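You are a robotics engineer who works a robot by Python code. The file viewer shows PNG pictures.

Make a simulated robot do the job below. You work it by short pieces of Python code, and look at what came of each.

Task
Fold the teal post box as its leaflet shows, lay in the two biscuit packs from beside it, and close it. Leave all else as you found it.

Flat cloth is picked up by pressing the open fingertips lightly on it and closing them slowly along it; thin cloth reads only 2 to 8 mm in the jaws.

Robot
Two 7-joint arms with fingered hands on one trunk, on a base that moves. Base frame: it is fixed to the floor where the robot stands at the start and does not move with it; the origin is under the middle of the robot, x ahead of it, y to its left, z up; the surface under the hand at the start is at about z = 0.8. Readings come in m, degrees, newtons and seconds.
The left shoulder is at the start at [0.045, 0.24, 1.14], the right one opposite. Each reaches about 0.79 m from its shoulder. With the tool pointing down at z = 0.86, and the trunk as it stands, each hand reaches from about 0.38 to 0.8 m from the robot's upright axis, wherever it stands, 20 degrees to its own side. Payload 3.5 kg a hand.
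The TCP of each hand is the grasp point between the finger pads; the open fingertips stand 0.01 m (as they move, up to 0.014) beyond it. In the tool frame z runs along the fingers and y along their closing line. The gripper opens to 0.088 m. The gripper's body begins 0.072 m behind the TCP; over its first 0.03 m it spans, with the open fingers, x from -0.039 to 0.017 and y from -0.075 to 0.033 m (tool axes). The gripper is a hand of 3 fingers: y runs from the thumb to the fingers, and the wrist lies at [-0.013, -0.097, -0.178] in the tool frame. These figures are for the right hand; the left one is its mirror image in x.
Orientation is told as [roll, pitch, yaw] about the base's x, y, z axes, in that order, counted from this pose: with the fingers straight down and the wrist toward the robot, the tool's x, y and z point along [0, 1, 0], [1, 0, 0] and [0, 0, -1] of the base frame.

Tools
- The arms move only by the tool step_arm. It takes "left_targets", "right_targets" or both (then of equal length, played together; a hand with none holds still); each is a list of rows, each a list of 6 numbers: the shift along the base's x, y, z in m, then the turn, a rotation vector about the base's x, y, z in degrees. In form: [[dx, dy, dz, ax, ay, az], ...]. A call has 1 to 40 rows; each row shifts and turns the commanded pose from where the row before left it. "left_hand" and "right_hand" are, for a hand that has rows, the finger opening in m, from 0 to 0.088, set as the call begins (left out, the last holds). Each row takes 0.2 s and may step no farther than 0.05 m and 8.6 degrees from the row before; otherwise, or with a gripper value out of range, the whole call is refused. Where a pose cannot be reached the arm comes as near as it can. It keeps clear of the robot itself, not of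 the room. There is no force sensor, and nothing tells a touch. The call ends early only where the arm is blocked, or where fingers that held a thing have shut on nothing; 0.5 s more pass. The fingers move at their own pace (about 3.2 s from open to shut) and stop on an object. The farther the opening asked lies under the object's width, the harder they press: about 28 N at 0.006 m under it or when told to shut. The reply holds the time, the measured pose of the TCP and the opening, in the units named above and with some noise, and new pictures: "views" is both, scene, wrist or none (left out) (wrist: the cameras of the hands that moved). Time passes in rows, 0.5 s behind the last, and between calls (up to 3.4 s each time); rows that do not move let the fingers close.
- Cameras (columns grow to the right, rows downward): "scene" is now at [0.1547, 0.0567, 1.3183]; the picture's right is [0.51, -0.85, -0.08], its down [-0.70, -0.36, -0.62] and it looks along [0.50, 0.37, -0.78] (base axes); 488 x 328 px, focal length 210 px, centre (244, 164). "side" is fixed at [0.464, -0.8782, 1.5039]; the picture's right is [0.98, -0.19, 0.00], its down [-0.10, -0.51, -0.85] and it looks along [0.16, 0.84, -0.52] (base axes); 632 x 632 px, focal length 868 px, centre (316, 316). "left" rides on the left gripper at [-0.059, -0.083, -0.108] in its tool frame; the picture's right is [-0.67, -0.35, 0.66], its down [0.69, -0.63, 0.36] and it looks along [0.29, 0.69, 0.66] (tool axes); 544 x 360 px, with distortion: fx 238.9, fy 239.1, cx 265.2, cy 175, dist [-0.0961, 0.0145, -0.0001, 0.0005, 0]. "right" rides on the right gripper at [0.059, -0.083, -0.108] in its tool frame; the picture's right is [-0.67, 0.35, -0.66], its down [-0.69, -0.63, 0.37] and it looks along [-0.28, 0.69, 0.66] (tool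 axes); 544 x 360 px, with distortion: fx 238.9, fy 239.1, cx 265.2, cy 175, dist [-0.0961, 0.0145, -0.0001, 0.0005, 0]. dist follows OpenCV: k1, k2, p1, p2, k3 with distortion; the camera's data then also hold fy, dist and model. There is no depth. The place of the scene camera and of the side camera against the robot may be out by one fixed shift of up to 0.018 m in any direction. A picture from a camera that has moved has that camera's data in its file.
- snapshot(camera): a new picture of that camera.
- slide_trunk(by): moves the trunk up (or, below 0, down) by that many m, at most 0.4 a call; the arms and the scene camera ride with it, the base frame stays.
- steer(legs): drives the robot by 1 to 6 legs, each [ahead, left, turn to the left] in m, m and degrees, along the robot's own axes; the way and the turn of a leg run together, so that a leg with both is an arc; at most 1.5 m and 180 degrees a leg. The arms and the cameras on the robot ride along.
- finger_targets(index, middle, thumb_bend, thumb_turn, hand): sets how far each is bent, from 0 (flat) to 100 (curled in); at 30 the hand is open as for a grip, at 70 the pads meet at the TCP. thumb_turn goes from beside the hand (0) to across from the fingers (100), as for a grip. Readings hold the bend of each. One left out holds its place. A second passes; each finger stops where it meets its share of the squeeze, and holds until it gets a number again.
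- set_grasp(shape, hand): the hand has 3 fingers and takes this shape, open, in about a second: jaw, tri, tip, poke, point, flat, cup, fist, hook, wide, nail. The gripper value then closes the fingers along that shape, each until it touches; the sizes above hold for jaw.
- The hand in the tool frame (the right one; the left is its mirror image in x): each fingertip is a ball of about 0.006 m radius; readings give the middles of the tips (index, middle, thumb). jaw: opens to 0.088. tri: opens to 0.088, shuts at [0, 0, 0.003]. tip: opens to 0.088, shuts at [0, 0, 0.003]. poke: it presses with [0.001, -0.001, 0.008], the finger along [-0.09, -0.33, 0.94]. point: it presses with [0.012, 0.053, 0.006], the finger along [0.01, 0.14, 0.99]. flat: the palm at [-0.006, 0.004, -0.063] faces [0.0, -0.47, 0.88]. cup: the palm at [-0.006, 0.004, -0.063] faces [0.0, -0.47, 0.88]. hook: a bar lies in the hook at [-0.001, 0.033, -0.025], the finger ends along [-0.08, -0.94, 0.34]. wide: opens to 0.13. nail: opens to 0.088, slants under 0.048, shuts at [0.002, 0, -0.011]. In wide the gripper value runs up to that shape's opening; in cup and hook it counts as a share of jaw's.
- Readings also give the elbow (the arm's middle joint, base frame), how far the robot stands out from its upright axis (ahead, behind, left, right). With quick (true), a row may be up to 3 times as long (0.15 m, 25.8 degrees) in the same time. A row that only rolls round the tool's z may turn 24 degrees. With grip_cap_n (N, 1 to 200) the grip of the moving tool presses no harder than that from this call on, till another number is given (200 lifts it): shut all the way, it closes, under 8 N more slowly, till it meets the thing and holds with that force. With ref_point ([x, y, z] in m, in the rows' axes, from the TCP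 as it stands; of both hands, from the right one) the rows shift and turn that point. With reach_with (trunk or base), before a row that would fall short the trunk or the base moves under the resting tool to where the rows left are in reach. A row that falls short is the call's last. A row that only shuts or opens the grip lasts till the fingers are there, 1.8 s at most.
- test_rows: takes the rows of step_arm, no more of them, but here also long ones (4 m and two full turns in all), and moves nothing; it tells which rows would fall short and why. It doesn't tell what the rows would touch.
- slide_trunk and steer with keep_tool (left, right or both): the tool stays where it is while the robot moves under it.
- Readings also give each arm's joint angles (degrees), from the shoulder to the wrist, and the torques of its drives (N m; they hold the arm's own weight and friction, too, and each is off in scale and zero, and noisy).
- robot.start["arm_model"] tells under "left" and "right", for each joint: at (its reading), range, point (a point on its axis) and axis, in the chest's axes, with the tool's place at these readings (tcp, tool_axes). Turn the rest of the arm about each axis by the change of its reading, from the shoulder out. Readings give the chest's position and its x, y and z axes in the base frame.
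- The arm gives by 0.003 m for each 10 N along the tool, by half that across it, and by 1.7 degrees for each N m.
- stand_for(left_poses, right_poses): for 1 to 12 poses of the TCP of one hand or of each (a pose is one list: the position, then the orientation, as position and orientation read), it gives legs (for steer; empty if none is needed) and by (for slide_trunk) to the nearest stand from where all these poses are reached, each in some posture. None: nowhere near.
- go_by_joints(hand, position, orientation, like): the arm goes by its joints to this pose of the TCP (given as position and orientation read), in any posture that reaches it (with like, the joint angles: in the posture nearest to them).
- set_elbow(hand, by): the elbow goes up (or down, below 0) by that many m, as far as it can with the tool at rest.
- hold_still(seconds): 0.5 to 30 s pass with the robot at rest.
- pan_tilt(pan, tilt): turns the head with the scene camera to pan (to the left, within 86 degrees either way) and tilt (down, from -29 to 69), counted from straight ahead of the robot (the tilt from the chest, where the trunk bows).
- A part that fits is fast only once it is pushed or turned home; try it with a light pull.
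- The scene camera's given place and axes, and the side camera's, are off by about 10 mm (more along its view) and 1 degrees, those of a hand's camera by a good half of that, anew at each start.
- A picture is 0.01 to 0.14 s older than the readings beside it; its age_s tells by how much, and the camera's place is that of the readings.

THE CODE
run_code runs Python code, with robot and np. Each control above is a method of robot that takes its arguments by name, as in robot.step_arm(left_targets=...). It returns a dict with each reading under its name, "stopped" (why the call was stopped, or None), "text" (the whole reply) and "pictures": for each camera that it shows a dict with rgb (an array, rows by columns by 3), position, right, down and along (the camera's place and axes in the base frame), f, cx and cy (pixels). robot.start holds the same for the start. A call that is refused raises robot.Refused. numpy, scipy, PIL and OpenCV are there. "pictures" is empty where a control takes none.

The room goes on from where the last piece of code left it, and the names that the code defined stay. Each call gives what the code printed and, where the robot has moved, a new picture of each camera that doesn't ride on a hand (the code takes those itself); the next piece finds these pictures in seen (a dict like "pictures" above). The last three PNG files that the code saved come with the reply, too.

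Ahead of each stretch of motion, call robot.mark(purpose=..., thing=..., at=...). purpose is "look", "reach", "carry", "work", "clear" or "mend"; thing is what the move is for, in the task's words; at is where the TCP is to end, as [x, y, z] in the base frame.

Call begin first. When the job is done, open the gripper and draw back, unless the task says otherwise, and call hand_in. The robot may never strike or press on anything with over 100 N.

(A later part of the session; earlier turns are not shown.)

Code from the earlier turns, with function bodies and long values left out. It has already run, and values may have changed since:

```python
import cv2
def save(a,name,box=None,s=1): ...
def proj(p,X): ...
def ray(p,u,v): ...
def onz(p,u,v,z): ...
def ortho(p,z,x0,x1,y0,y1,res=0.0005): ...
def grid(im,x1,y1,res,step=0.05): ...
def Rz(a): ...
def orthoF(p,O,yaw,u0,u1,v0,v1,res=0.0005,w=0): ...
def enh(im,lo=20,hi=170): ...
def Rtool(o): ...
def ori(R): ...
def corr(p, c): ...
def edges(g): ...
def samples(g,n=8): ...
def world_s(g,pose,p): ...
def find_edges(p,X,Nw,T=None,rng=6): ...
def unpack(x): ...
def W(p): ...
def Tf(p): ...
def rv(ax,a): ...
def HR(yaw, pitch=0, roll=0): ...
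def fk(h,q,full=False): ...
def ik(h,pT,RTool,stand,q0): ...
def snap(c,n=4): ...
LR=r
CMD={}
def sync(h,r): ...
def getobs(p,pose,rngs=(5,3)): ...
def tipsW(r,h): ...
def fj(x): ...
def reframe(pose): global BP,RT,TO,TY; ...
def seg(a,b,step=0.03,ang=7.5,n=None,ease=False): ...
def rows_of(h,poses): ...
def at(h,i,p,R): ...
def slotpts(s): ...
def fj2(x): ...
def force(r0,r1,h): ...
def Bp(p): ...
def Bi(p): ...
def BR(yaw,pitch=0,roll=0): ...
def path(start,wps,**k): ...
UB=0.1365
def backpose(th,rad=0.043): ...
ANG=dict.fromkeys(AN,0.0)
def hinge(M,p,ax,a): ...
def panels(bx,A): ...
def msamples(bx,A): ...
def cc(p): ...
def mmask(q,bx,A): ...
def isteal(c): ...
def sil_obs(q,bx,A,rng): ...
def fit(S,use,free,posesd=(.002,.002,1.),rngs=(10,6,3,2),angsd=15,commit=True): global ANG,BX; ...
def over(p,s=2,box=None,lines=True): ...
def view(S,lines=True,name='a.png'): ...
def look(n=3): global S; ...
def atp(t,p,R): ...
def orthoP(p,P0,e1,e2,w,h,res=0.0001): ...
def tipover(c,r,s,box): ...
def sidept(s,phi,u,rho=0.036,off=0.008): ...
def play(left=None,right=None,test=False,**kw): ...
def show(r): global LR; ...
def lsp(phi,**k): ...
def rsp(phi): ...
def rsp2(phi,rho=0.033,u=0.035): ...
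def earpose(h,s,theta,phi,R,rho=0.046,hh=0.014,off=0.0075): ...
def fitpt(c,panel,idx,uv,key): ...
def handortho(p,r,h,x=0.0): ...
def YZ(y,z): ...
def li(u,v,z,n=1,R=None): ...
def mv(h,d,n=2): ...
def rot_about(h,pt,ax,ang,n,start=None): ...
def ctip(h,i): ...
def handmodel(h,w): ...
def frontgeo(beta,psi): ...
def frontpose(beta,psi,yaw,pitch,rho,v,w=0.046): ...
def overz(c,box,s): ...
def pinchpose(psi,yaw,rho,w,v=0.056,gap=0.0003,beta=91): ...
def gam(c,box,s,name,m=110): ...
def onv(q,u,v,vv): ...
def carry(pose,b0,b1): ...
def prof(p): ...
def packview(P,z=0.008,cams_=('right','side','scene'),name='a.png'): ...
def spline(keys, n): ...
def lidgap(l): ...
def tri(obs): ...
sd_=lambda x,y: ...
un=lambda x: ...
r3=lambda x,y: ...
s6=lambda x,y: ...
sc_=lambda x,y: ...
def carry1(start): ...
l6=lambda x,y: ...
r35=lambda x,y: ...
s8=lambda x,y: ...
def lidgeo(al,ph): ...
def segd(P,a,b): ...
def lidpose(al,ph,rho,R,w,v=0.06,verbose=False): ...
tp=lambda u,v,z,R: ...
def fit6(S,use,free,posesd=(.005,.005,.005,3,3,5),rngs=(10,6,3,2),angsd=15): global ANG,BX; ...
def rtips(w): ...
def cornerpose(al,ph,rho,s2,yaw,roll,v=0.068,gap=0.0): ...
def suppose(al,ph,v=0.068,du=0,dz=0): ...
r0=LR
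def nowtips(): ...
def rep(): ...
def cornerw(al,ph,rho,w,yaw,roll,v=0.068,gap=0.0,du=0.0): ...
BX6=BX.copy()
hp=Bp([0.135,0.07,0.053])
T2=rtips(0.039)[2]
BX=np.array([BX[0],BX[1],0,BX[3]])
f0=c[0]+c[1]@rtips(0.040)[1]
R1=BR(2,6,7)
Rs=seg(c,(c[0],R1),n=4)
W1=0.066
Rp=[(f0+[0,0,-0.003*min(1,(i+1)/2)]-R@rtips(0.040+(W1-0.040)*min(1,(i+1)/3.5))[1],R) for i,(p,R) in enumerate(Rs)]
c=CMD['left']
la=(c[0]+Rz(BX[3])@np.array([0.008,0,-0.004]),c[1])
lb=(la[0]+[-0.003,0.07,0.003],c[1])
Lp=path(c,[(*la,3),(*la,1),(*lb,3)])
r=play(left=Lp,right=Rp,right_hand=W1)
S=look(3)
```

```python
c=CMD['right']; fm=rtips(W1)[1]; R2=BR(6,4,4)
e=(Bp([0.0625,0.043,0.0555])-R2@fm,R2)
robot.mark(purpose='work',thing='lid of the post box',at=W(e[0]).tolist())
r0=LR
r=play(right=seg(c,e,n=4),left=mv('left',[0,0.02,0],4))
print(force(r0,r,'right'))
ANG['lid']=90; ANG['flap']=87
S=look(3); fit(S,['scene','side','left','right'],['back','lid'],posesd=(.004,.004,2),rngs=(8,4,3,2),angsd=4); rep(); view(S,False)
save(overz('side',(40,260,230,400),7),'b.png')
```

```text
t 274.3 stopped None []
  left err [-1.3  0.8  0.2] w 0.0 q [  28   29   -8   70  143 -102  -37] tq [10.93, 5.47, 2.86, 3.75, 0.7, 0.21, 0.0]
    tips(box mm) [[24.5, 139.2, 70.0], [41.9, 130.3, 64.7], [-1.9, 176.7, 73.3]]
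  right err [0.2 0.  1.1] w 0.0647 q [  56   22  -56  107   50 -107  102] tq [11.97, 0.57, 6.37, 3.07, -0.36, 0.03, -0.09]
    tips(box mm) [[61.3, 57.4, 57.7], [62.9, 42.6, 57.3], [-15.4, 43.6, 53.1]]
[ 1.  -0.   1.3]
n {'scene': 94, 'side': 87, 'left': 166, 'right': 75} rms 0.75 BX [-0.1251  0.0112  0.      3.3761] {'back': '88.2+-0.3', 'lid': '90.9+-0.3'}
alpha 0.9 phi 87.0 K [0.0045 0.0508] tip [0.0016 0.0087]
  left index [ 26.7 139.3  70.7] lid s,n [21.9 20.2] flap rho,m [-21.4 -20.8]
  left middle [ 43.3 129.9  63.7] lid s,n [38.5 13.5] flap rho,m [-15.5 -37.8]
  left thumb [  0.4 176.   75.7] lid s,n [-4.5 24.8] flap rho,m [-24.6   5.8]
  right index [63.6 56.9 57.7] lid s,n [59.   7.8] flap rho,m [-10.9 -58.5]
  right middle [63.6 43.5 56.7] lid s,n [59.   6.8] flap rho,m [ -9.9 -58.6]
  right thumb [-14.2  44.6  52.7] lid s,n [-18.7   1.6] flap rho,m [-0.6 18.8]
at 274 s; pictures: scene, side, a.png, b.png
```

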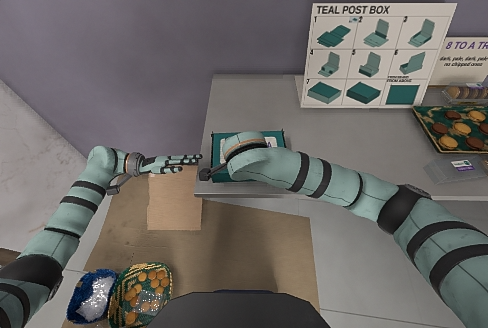

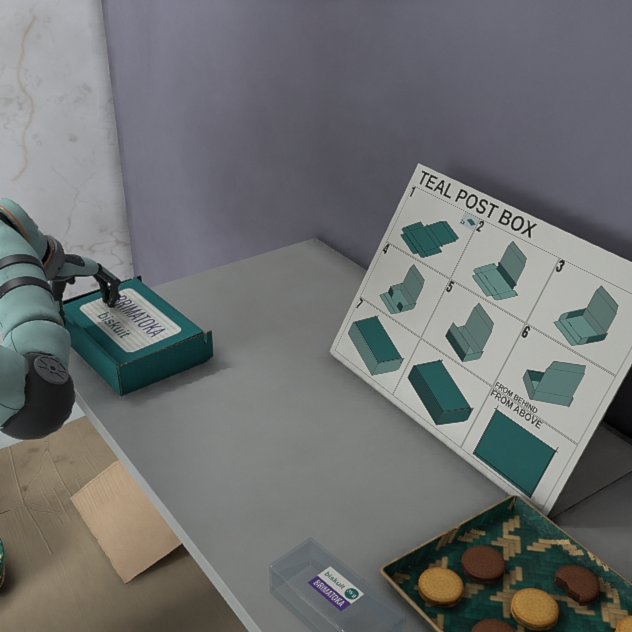

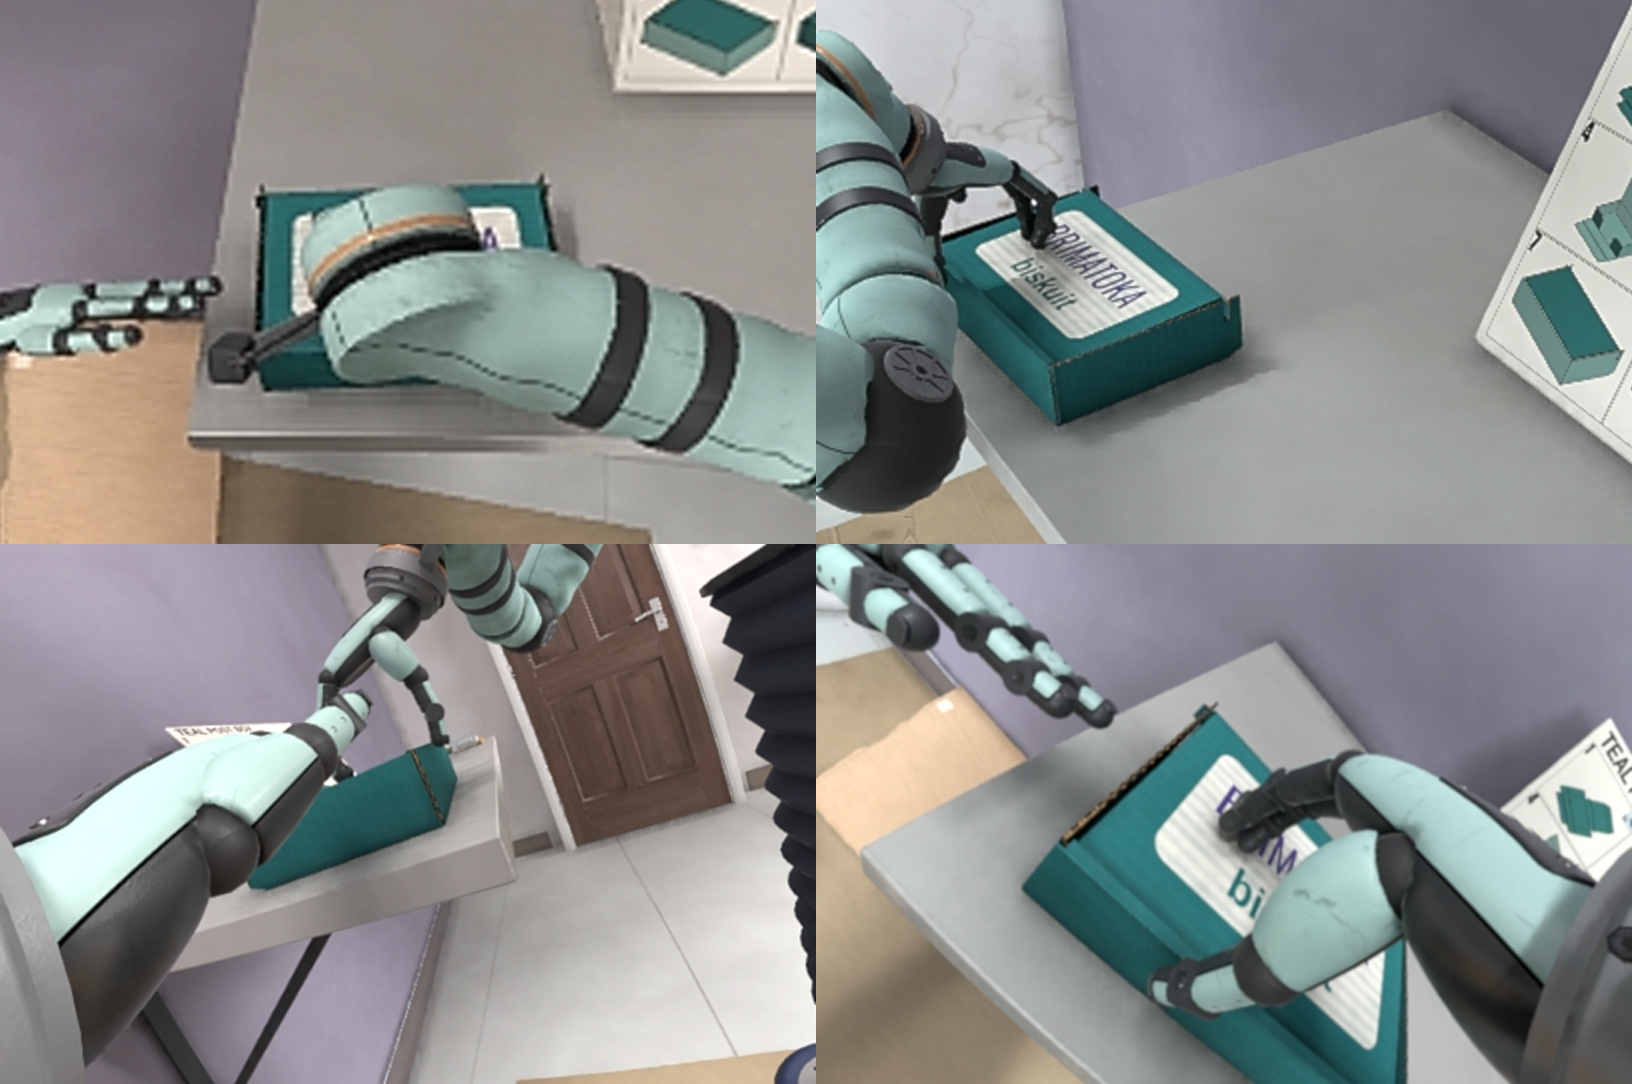

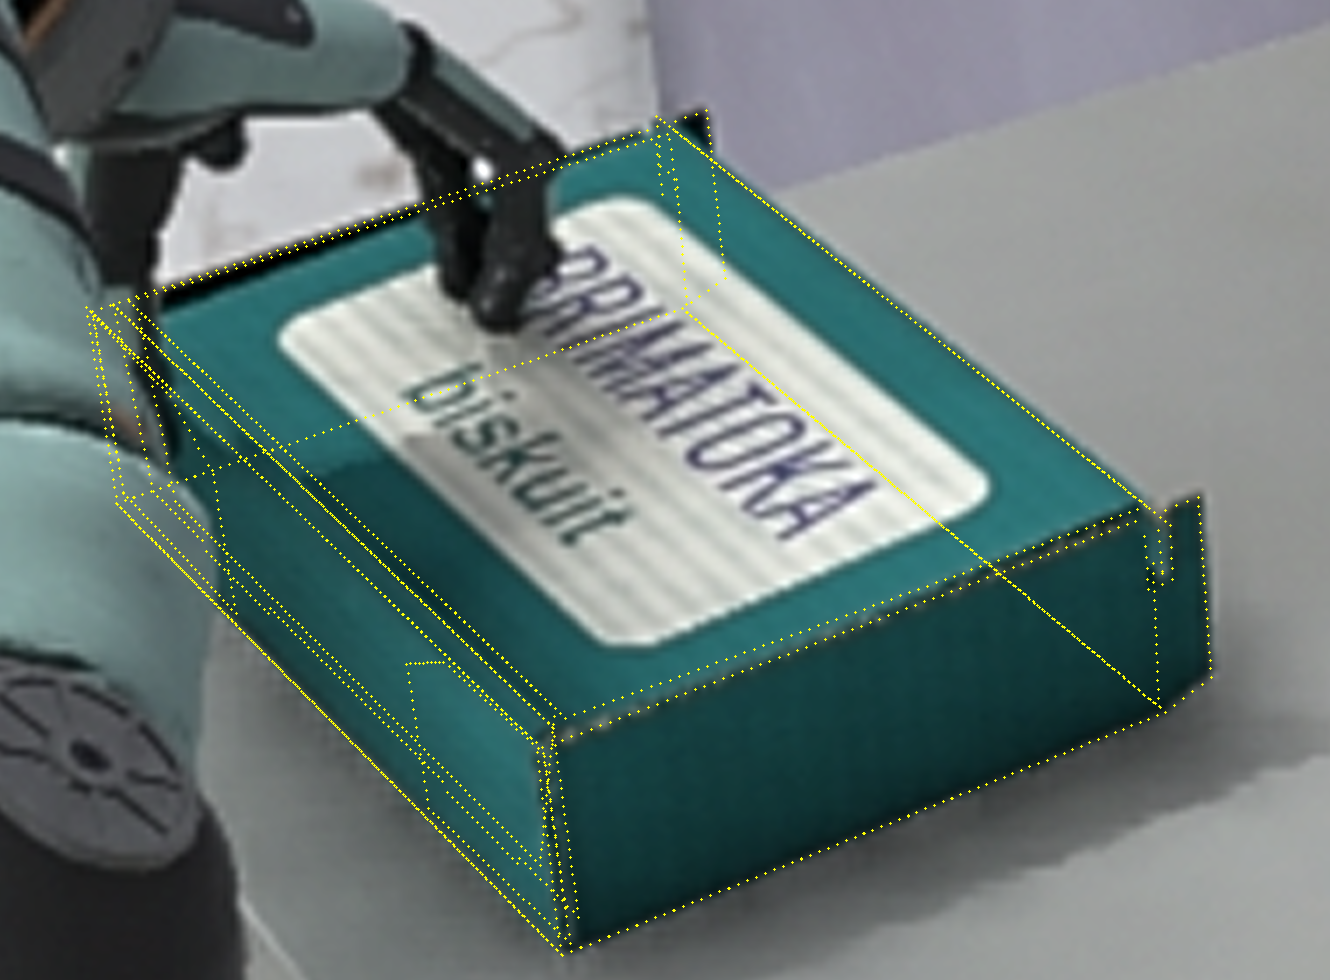

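```python
r=robot.hold_still(seconds=3); show(r)
c=CMD['right']; ra=(c[0]+[0,0,0.035],c[1]); rb=(np.array([-0.20,-0.17,0.16]),HR(25,10,0))
robot.mark(purpose='clear',thing='closed post box',at=W(rb[0]).tolist())
r=play(right=seg(c,ra,n=2)+seg(ra,rb,n=8,ease=True),right_hand=0.088)
S=look(6); fit(S,['scene','side','left','right'],['back','lid','sL','sR','front'],posesd=(.004,.004,2),rngs=(6,4,3,2),angsd=4); view(S,False)
gam('side',(30,260,230,410),7,'b.png',200); Sa=S
```

```text
t 277.4 stopped None []
  left err [-1.1  0.6 -0.1] w 0.0 q [  28   29   -8   70  143 -102  -37] tq [10.43, 5.71, 3.24, 4.14, 0.65, 0.3, 0.03]
    tips(box mm) [[25.7, 139.0, 69.7], [42.7, 130.3, 61.4], [-0.7, 176.5, 73.0]]
  right err [ 0.4 -0.1  0.9] w 0.0652 q [  56   22  -56  107   50 -106  102] tq [11.63, 0.26, 6.62, 3.58, -0.17, 0.1, 0.01]
    tips(box mm) [[62.5, 57.4, 57.5], [64.4, 42.6, 56.9], [-14.2, 43.5, 52.9]]
10 rows: right hand would fall short: row 8, 9, 10 (row 8: joint 4 at its end (1 is at the shoulder); short by 0.008 m and 1.0 degrees; another posture of the arm reaches the last pose; with reach_with the robot looks for a place from which the rows are in reach)
Traceback (most recent call last):
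  File "code136", line 4, in <module>
    r=play(right=seg(c,ra,n=2)+seg(ra,rb,n=8,ease=True),right_hand=0.088)
  File "code38", line 10, in play
    raise RuntimeError('not in reach')
RuntimeError: not in reach
at 277 s; pictures: scene, side
```

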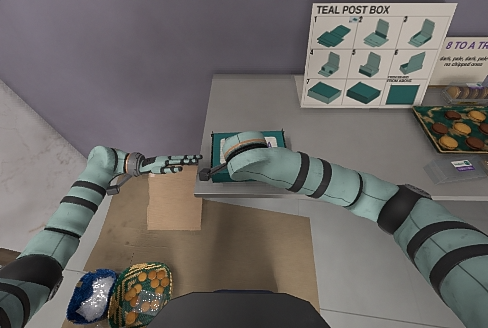

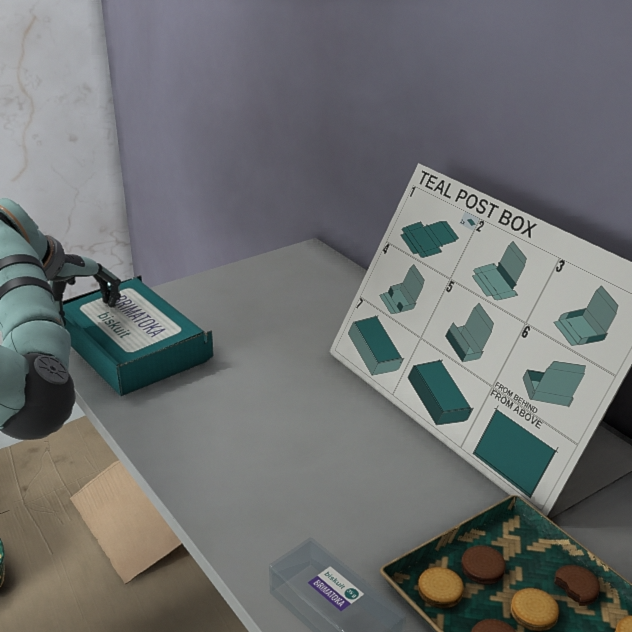

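```python
c=CMD['right']; ra=(c[0]+[0,0,0.012],c[1])
r=play(right=seg(c,ra,n=2))
S=look(6); fit(S,['scene','side','left','right'],['back','lid'],posesd=(.004,.004,2),rngs=(6,4,3,2),angsd=4); view(S,False)
gam('side',(30,260,230,410),7,'b.png',200); Sa=S
```

```text
t 278.2 stopped None []
  left err [-1.1  0.6 -0. ] w 0.0 q [  28   29   -8   70  143 -102  -37] tq [10.37, 5.47, 3.2, 4.17, 0.67, 0.29, 0.06]
    tips(box mm) [[25.6, 139.0, 69.8], [42.1, 130.2, 63.7], [-0.8, 176.5, 73.1]]
  right err [0.6 0.8 0.2] w 0.0649 q [  57   22  -55  108   52 -109  103] tq [12.34, 0.41, 6.44, 3.47, -0.47, -0.02, -0.05]
    tips(box mm) [[62.8, 58.2, 68.6], [64.7, 43.4, 67.9], [-13.9, 44.4, 64.4]]
n {'scene': 108, 'side': 89, 'left': 200, 'right': 80} rms 0.75 BX [-0.1246  0.01    0.      3.3279] {'back': '88.3+-0.3', 'lid': '90.7+-0.3'}
at 278 s; pictures: scene, side, a.png, b.png
```

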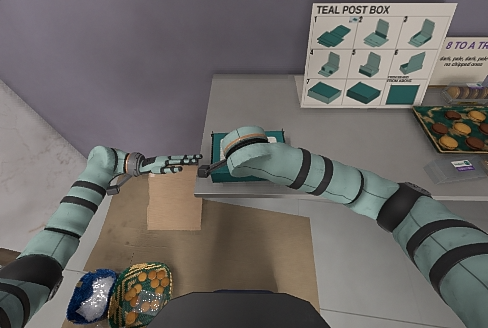

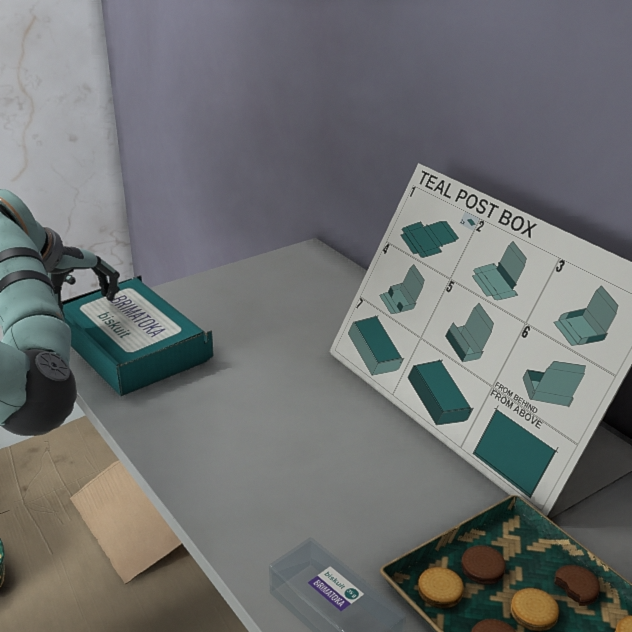

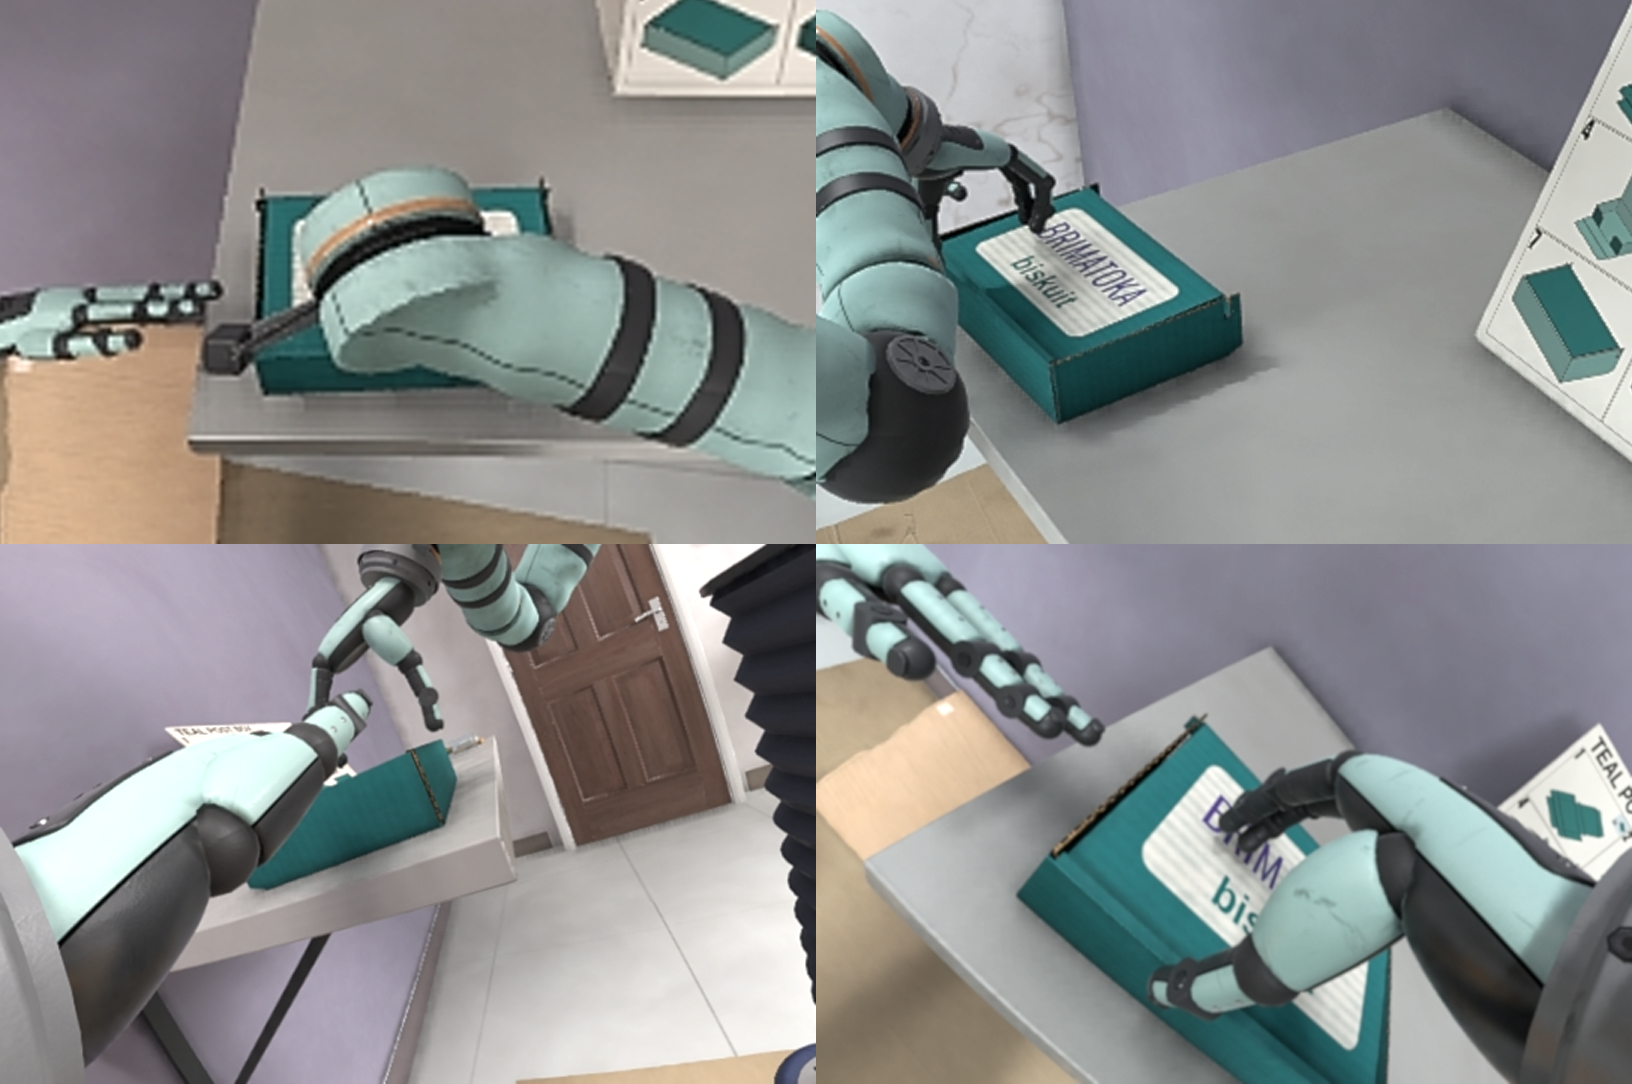

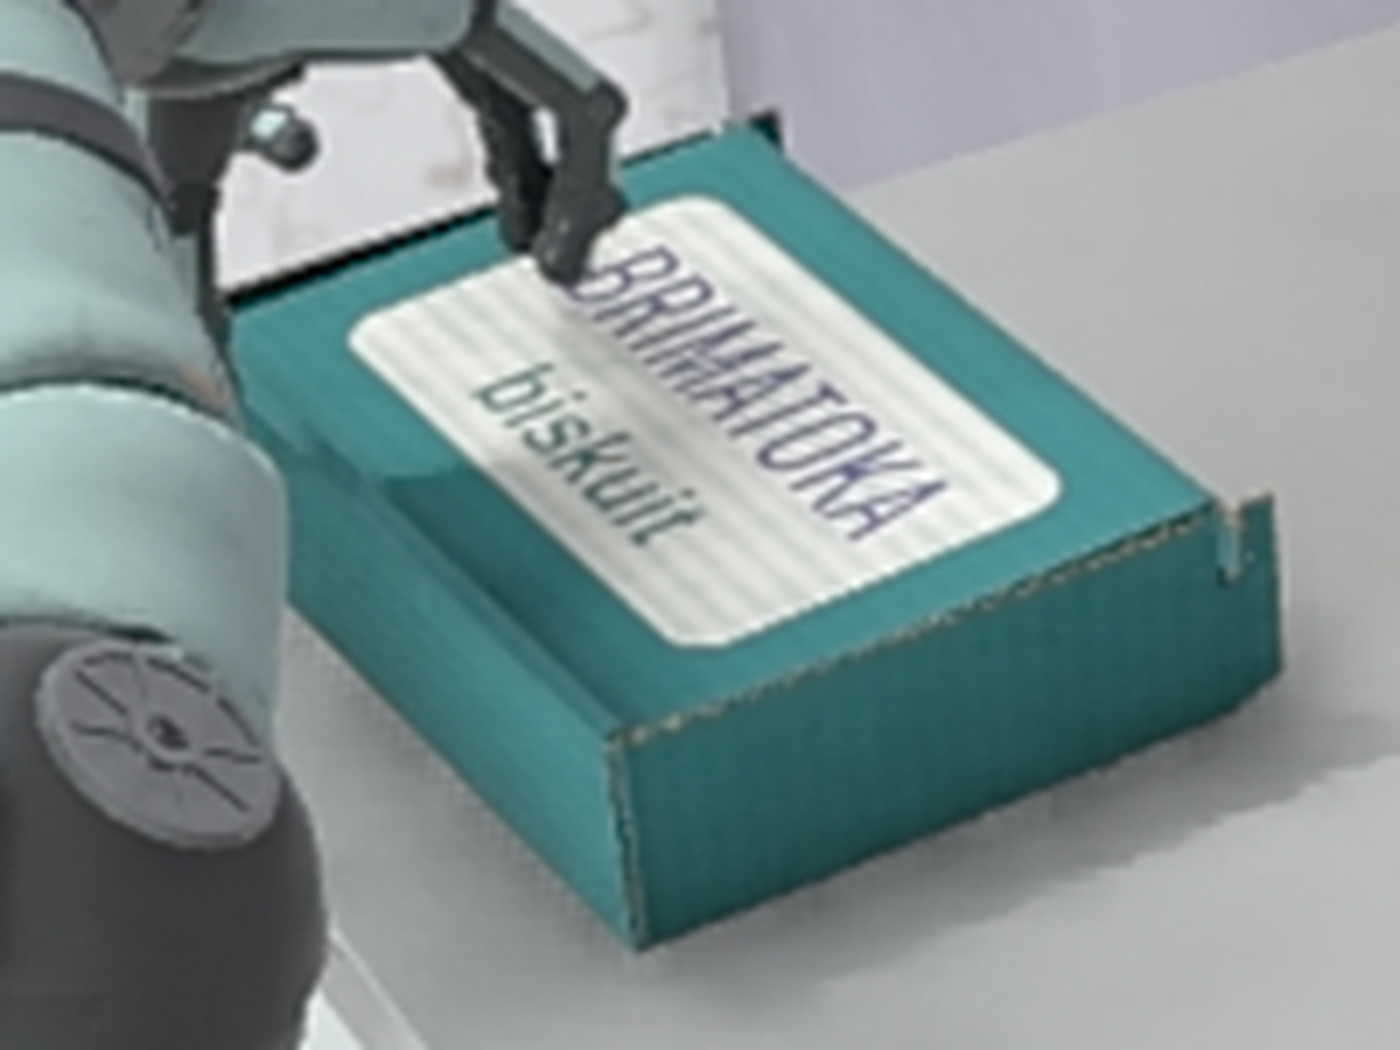

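```python
c=CMD['right']; ra=(c[0]+[-0.003,-0.012,0.03],c[1]); rb=(np.array([-0.14,-0.21,0.14]),HR(35,8,0))
Rp=seg(c,ra,n=2)+seg(ra,rb,n=8,ease=True)
c=CMD['left']; lb=(c[0]+[-0.05,0.06,0.06],c[1]); Lp=seg(c,lb,n=10,ease=True)
robot.mark(purpose='clear',thing='closed post box',at=W(rb[0]).tolist())
r=play(left=Lp,right=Rp,right_hand=0.088,left_hand=0.088)
Sb=look(6)
r=robot.hold_still(seconds=5); show(r)
S=look(6); fit(S,['scene','side','left','right'],['back','lid','sL','sR','front'],posesd=(.004,.004,2),rngs=(6,4,3,2),angsd=4); view(S,False)
def shift(a,b,box):
    f=lambda p:p['f32'][box[1]:box[3],box[0]:box[2]].mean(2).astype(np.float32)
    M=np.eye(2,3,dtype=np.float32); return cv2.findTransformECC(f(a),f(b),M,cv2.MOTION_TRANSLATION)[1][:,2].round(2)
for c_ in ('side','left','right'):
    u=proj(cc(S[c_]),W(Bp([0.035,-0.05 if c_!='left' else 0.05,0.049]))).astype(int); bx=(max(0,u[0]-22),max(0,u[1]-22),u[0]+22,u[1]+22)
    try: print(c_,u,shift(Sb[c_],S[c_],bx))
    except Exception as e: print(c_,u,'n/a')
save(np.hstack([robot.start['pictures']['side']['rgb'],S['side']['rgb']]),'b.png',None,1.2)
```

```text
t 280.8 stopped None []
  left err [-0.3  0.6  2.8] w 0.0 q [  18   40   -3   88  153 -103  -28] tq [8.25, 7.58, 3.91, 3.92, 0.64, 0.35, 0.04]
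    tips(box mm) [[-20.4, 202.9, 132.6], [-4.0, 192.8, 125.4], [-46.8, 240.4, 135.9]]
  right err [1.7 0.1 0.1] w 0.0883 q [ 26  78 -19 130  82 -61  36] tq [7.29, 4.98, 7.46, 1.01, -0.24, 0.22, -0.04]
    tips(box mm) [[12.8, -188.0, 145.0], [20.5, -200.3, 144.5], [-68.7, -244.2, 132.2]]
t 285.8 stopped None []
  left err [-0.7  0.5  3. ] w 0.0 q [  18   40   -3   88  153 -103  -28] tq [8.31, 7.37, 4.02, 3.49, 0.67, 0.32, 0.05]
    tips(box mm) [[-21.6, 202.4, 133.8], [-3.6, 193.4, 127.3], [-47.3, 240.4, 136.1]]
  right err [ 1.3 -0.2  1.6] w 0.0883 q [ 26  78 -19 130  82 -62  36] tq [6.86, 5.2, 7.42, 0.58, -0.05, 0.29, -0.05]
    tips(box mm) [[12.3, -188.3, 146.5], [20.1, -200.5, 146.0], [-69.1, -244.4, 133.7]]
n {'scene': 189, 'side': 68, 'left': 120, 'right': 120} rms 0.66 BX [-0.125   0.011   0.      3.5049] {'back': '88.2+-0.3', 'lid': '91.1+-0.3', 'sL': '91.7+-0.4', 'sR': '89.6+-0.5', 'front': '91.3+-0.6'}
side [122 340] [-0.01 -0.27]
left [253 194] [-0.1   0.14]
right [177 104] [-0.4   0.18]
at 286 s; pictures: scene, side, a.png, b.png
```

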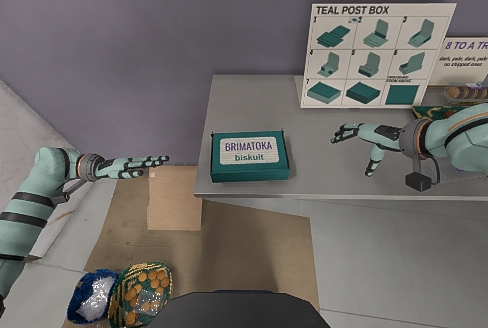

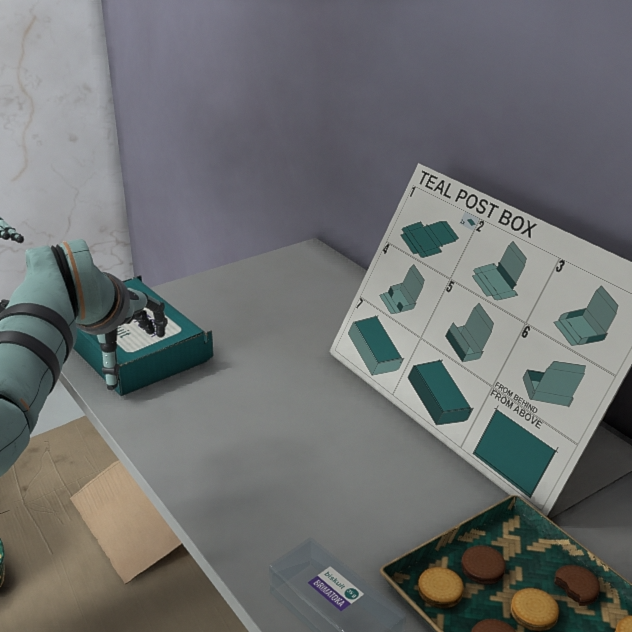

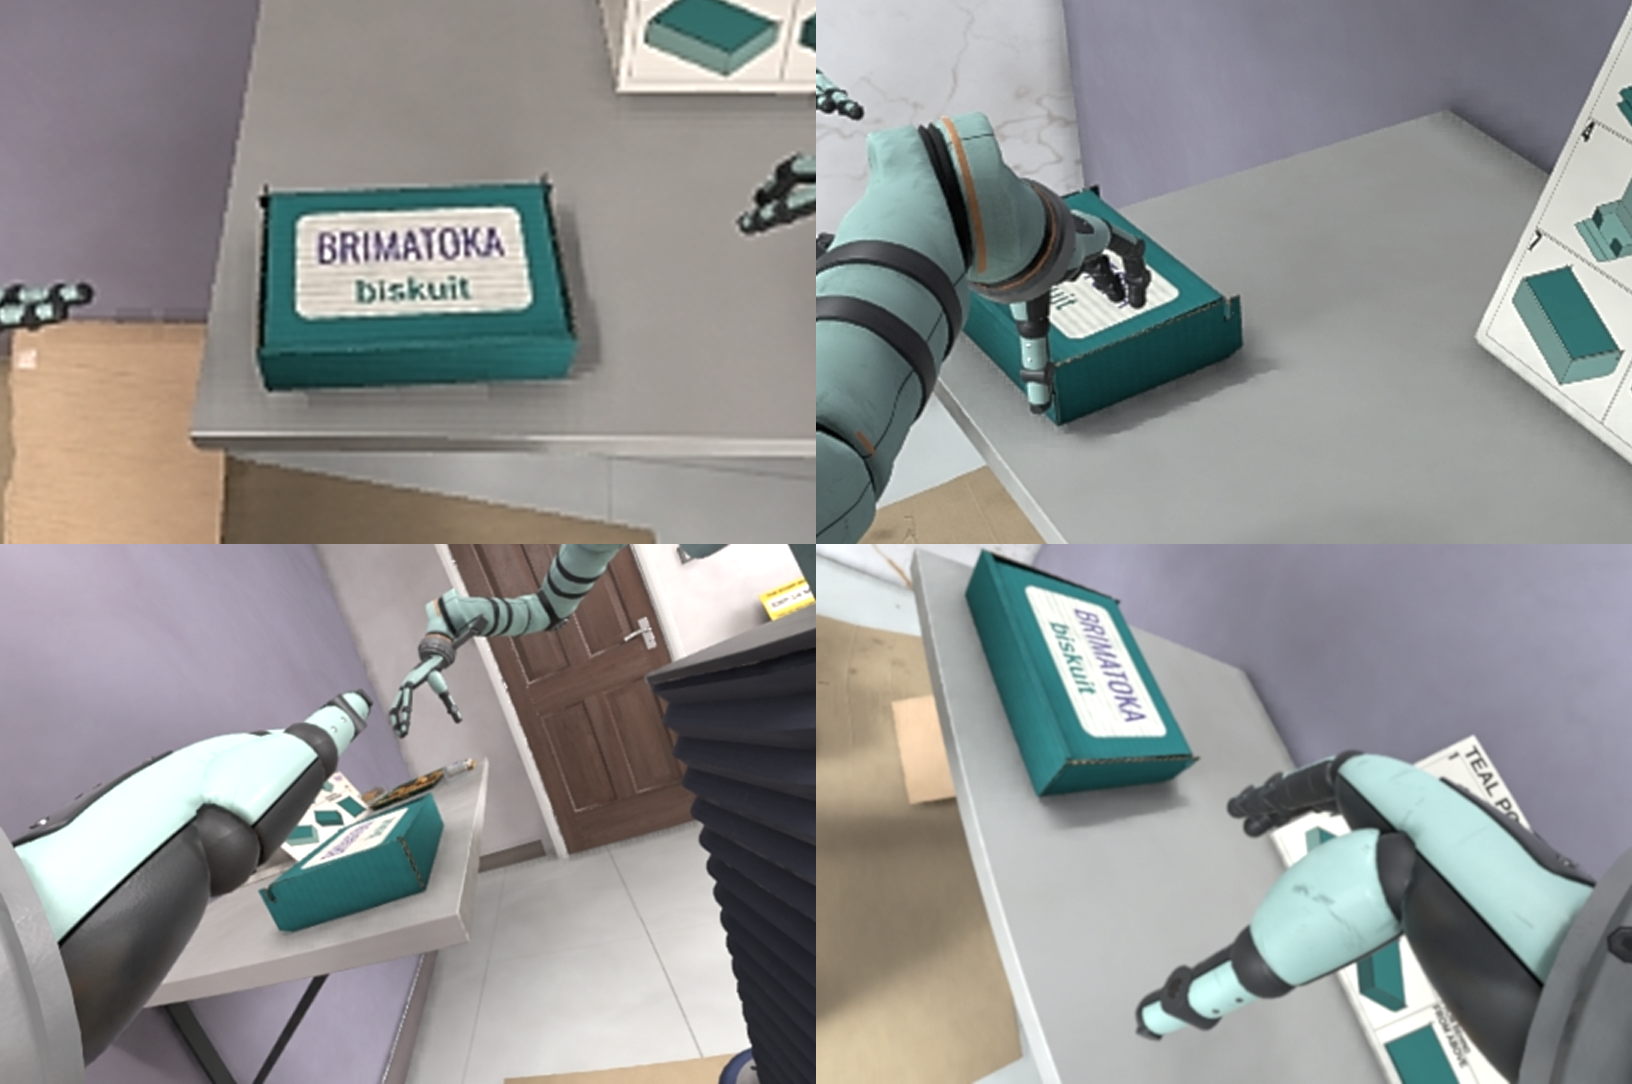

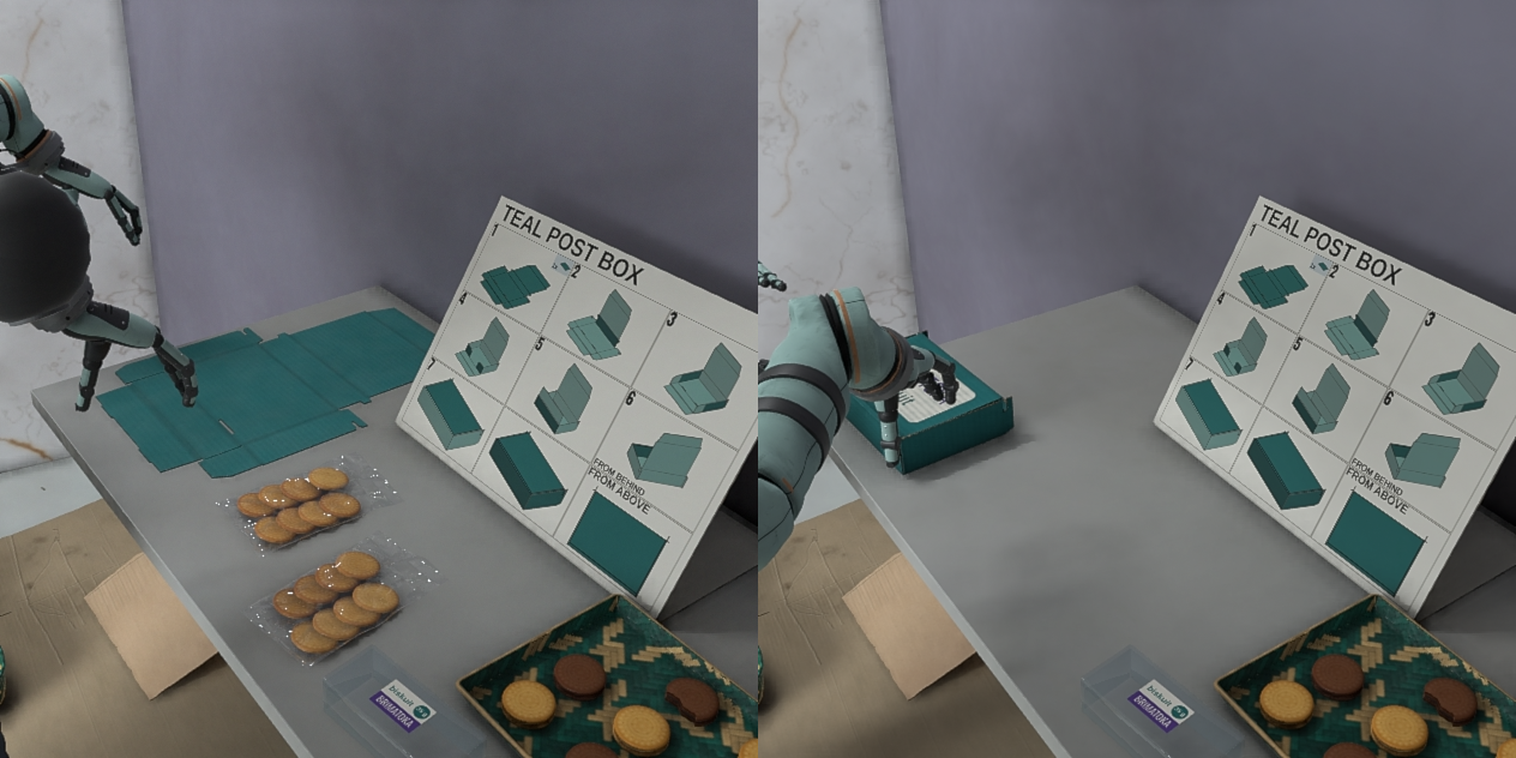

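```python
print('label corner shift px',shift(Sa['side'],S['side'],(123,344,150,358)))
def crop(c,p,hw,s):
    u=proj(cc(S[c]),W(Bp(p))).astype(int); a=S[c]['f32'][u[1]-hw:u[1]+hw,u[0]-hw:u[0]+hw]
    return cv2.resize(np.clip((a/180)**0.7*255,0,255).astype(np.uint8),None,fx=s,fy=s,interpolation=cv2.INTER_CUBIC)
save(np.vstack([np.hstack([crop('left',[0.13,0.105,0.035],25,12),crop('left',[0.0,0.105,0.035],25,12)]),np.hstack([crop('side',[0.13,-0.105,0.035],25,12),crop('right',[0.0,-0.105,0.035],25,12)])]),'a.png')
```

```text
label corner shift px [-0.6   0.21]
at 286 s; pictures: a.png
```

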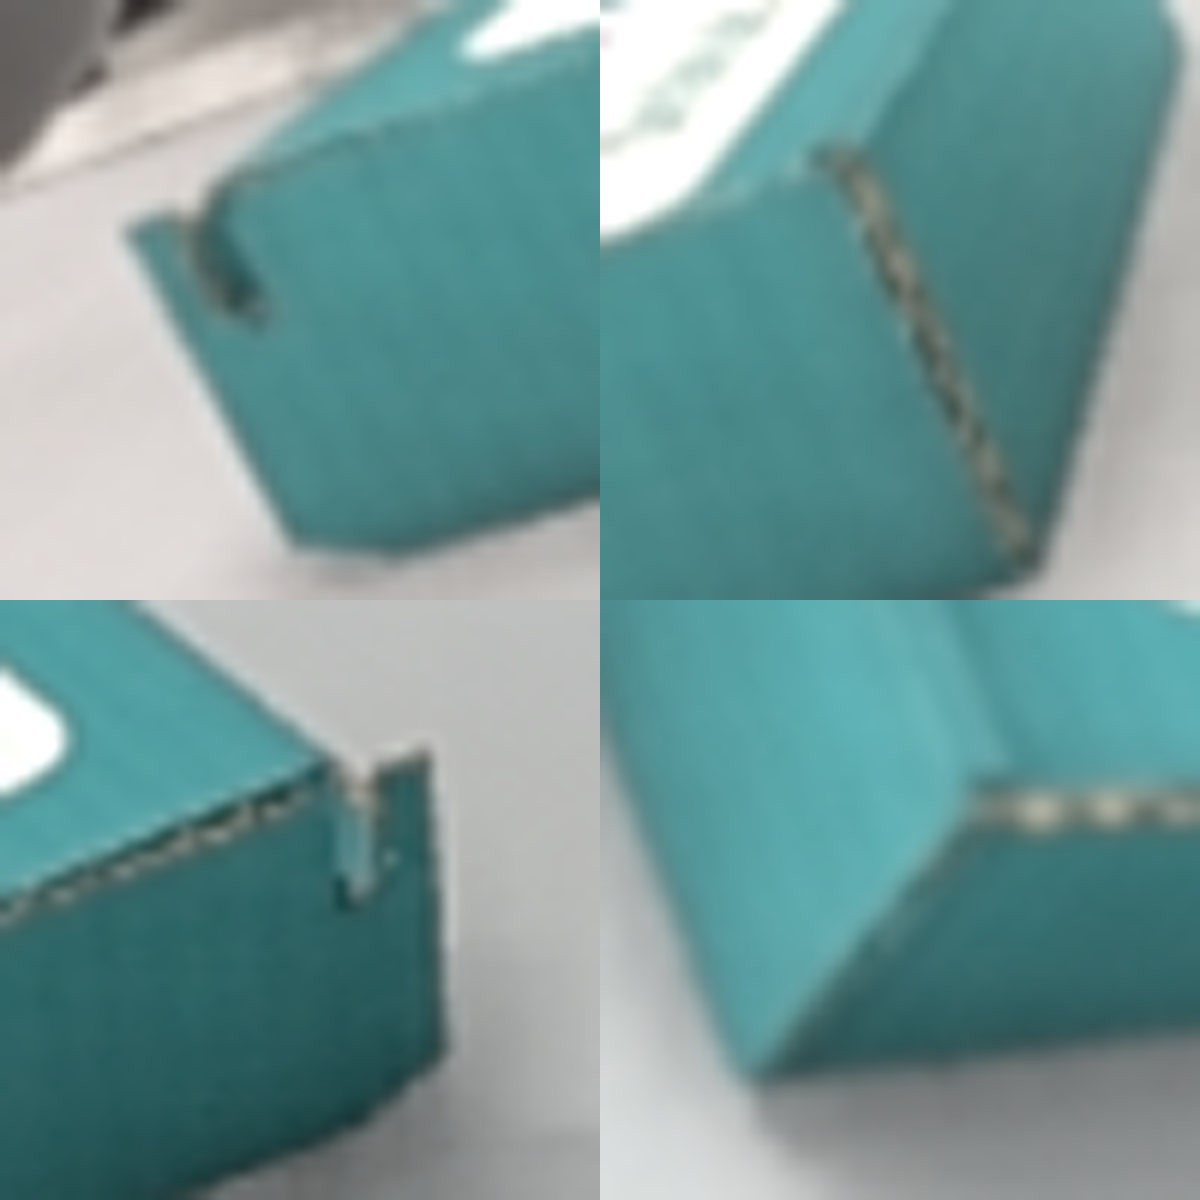

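Request:
hand_in()

```text
Handed in.
```

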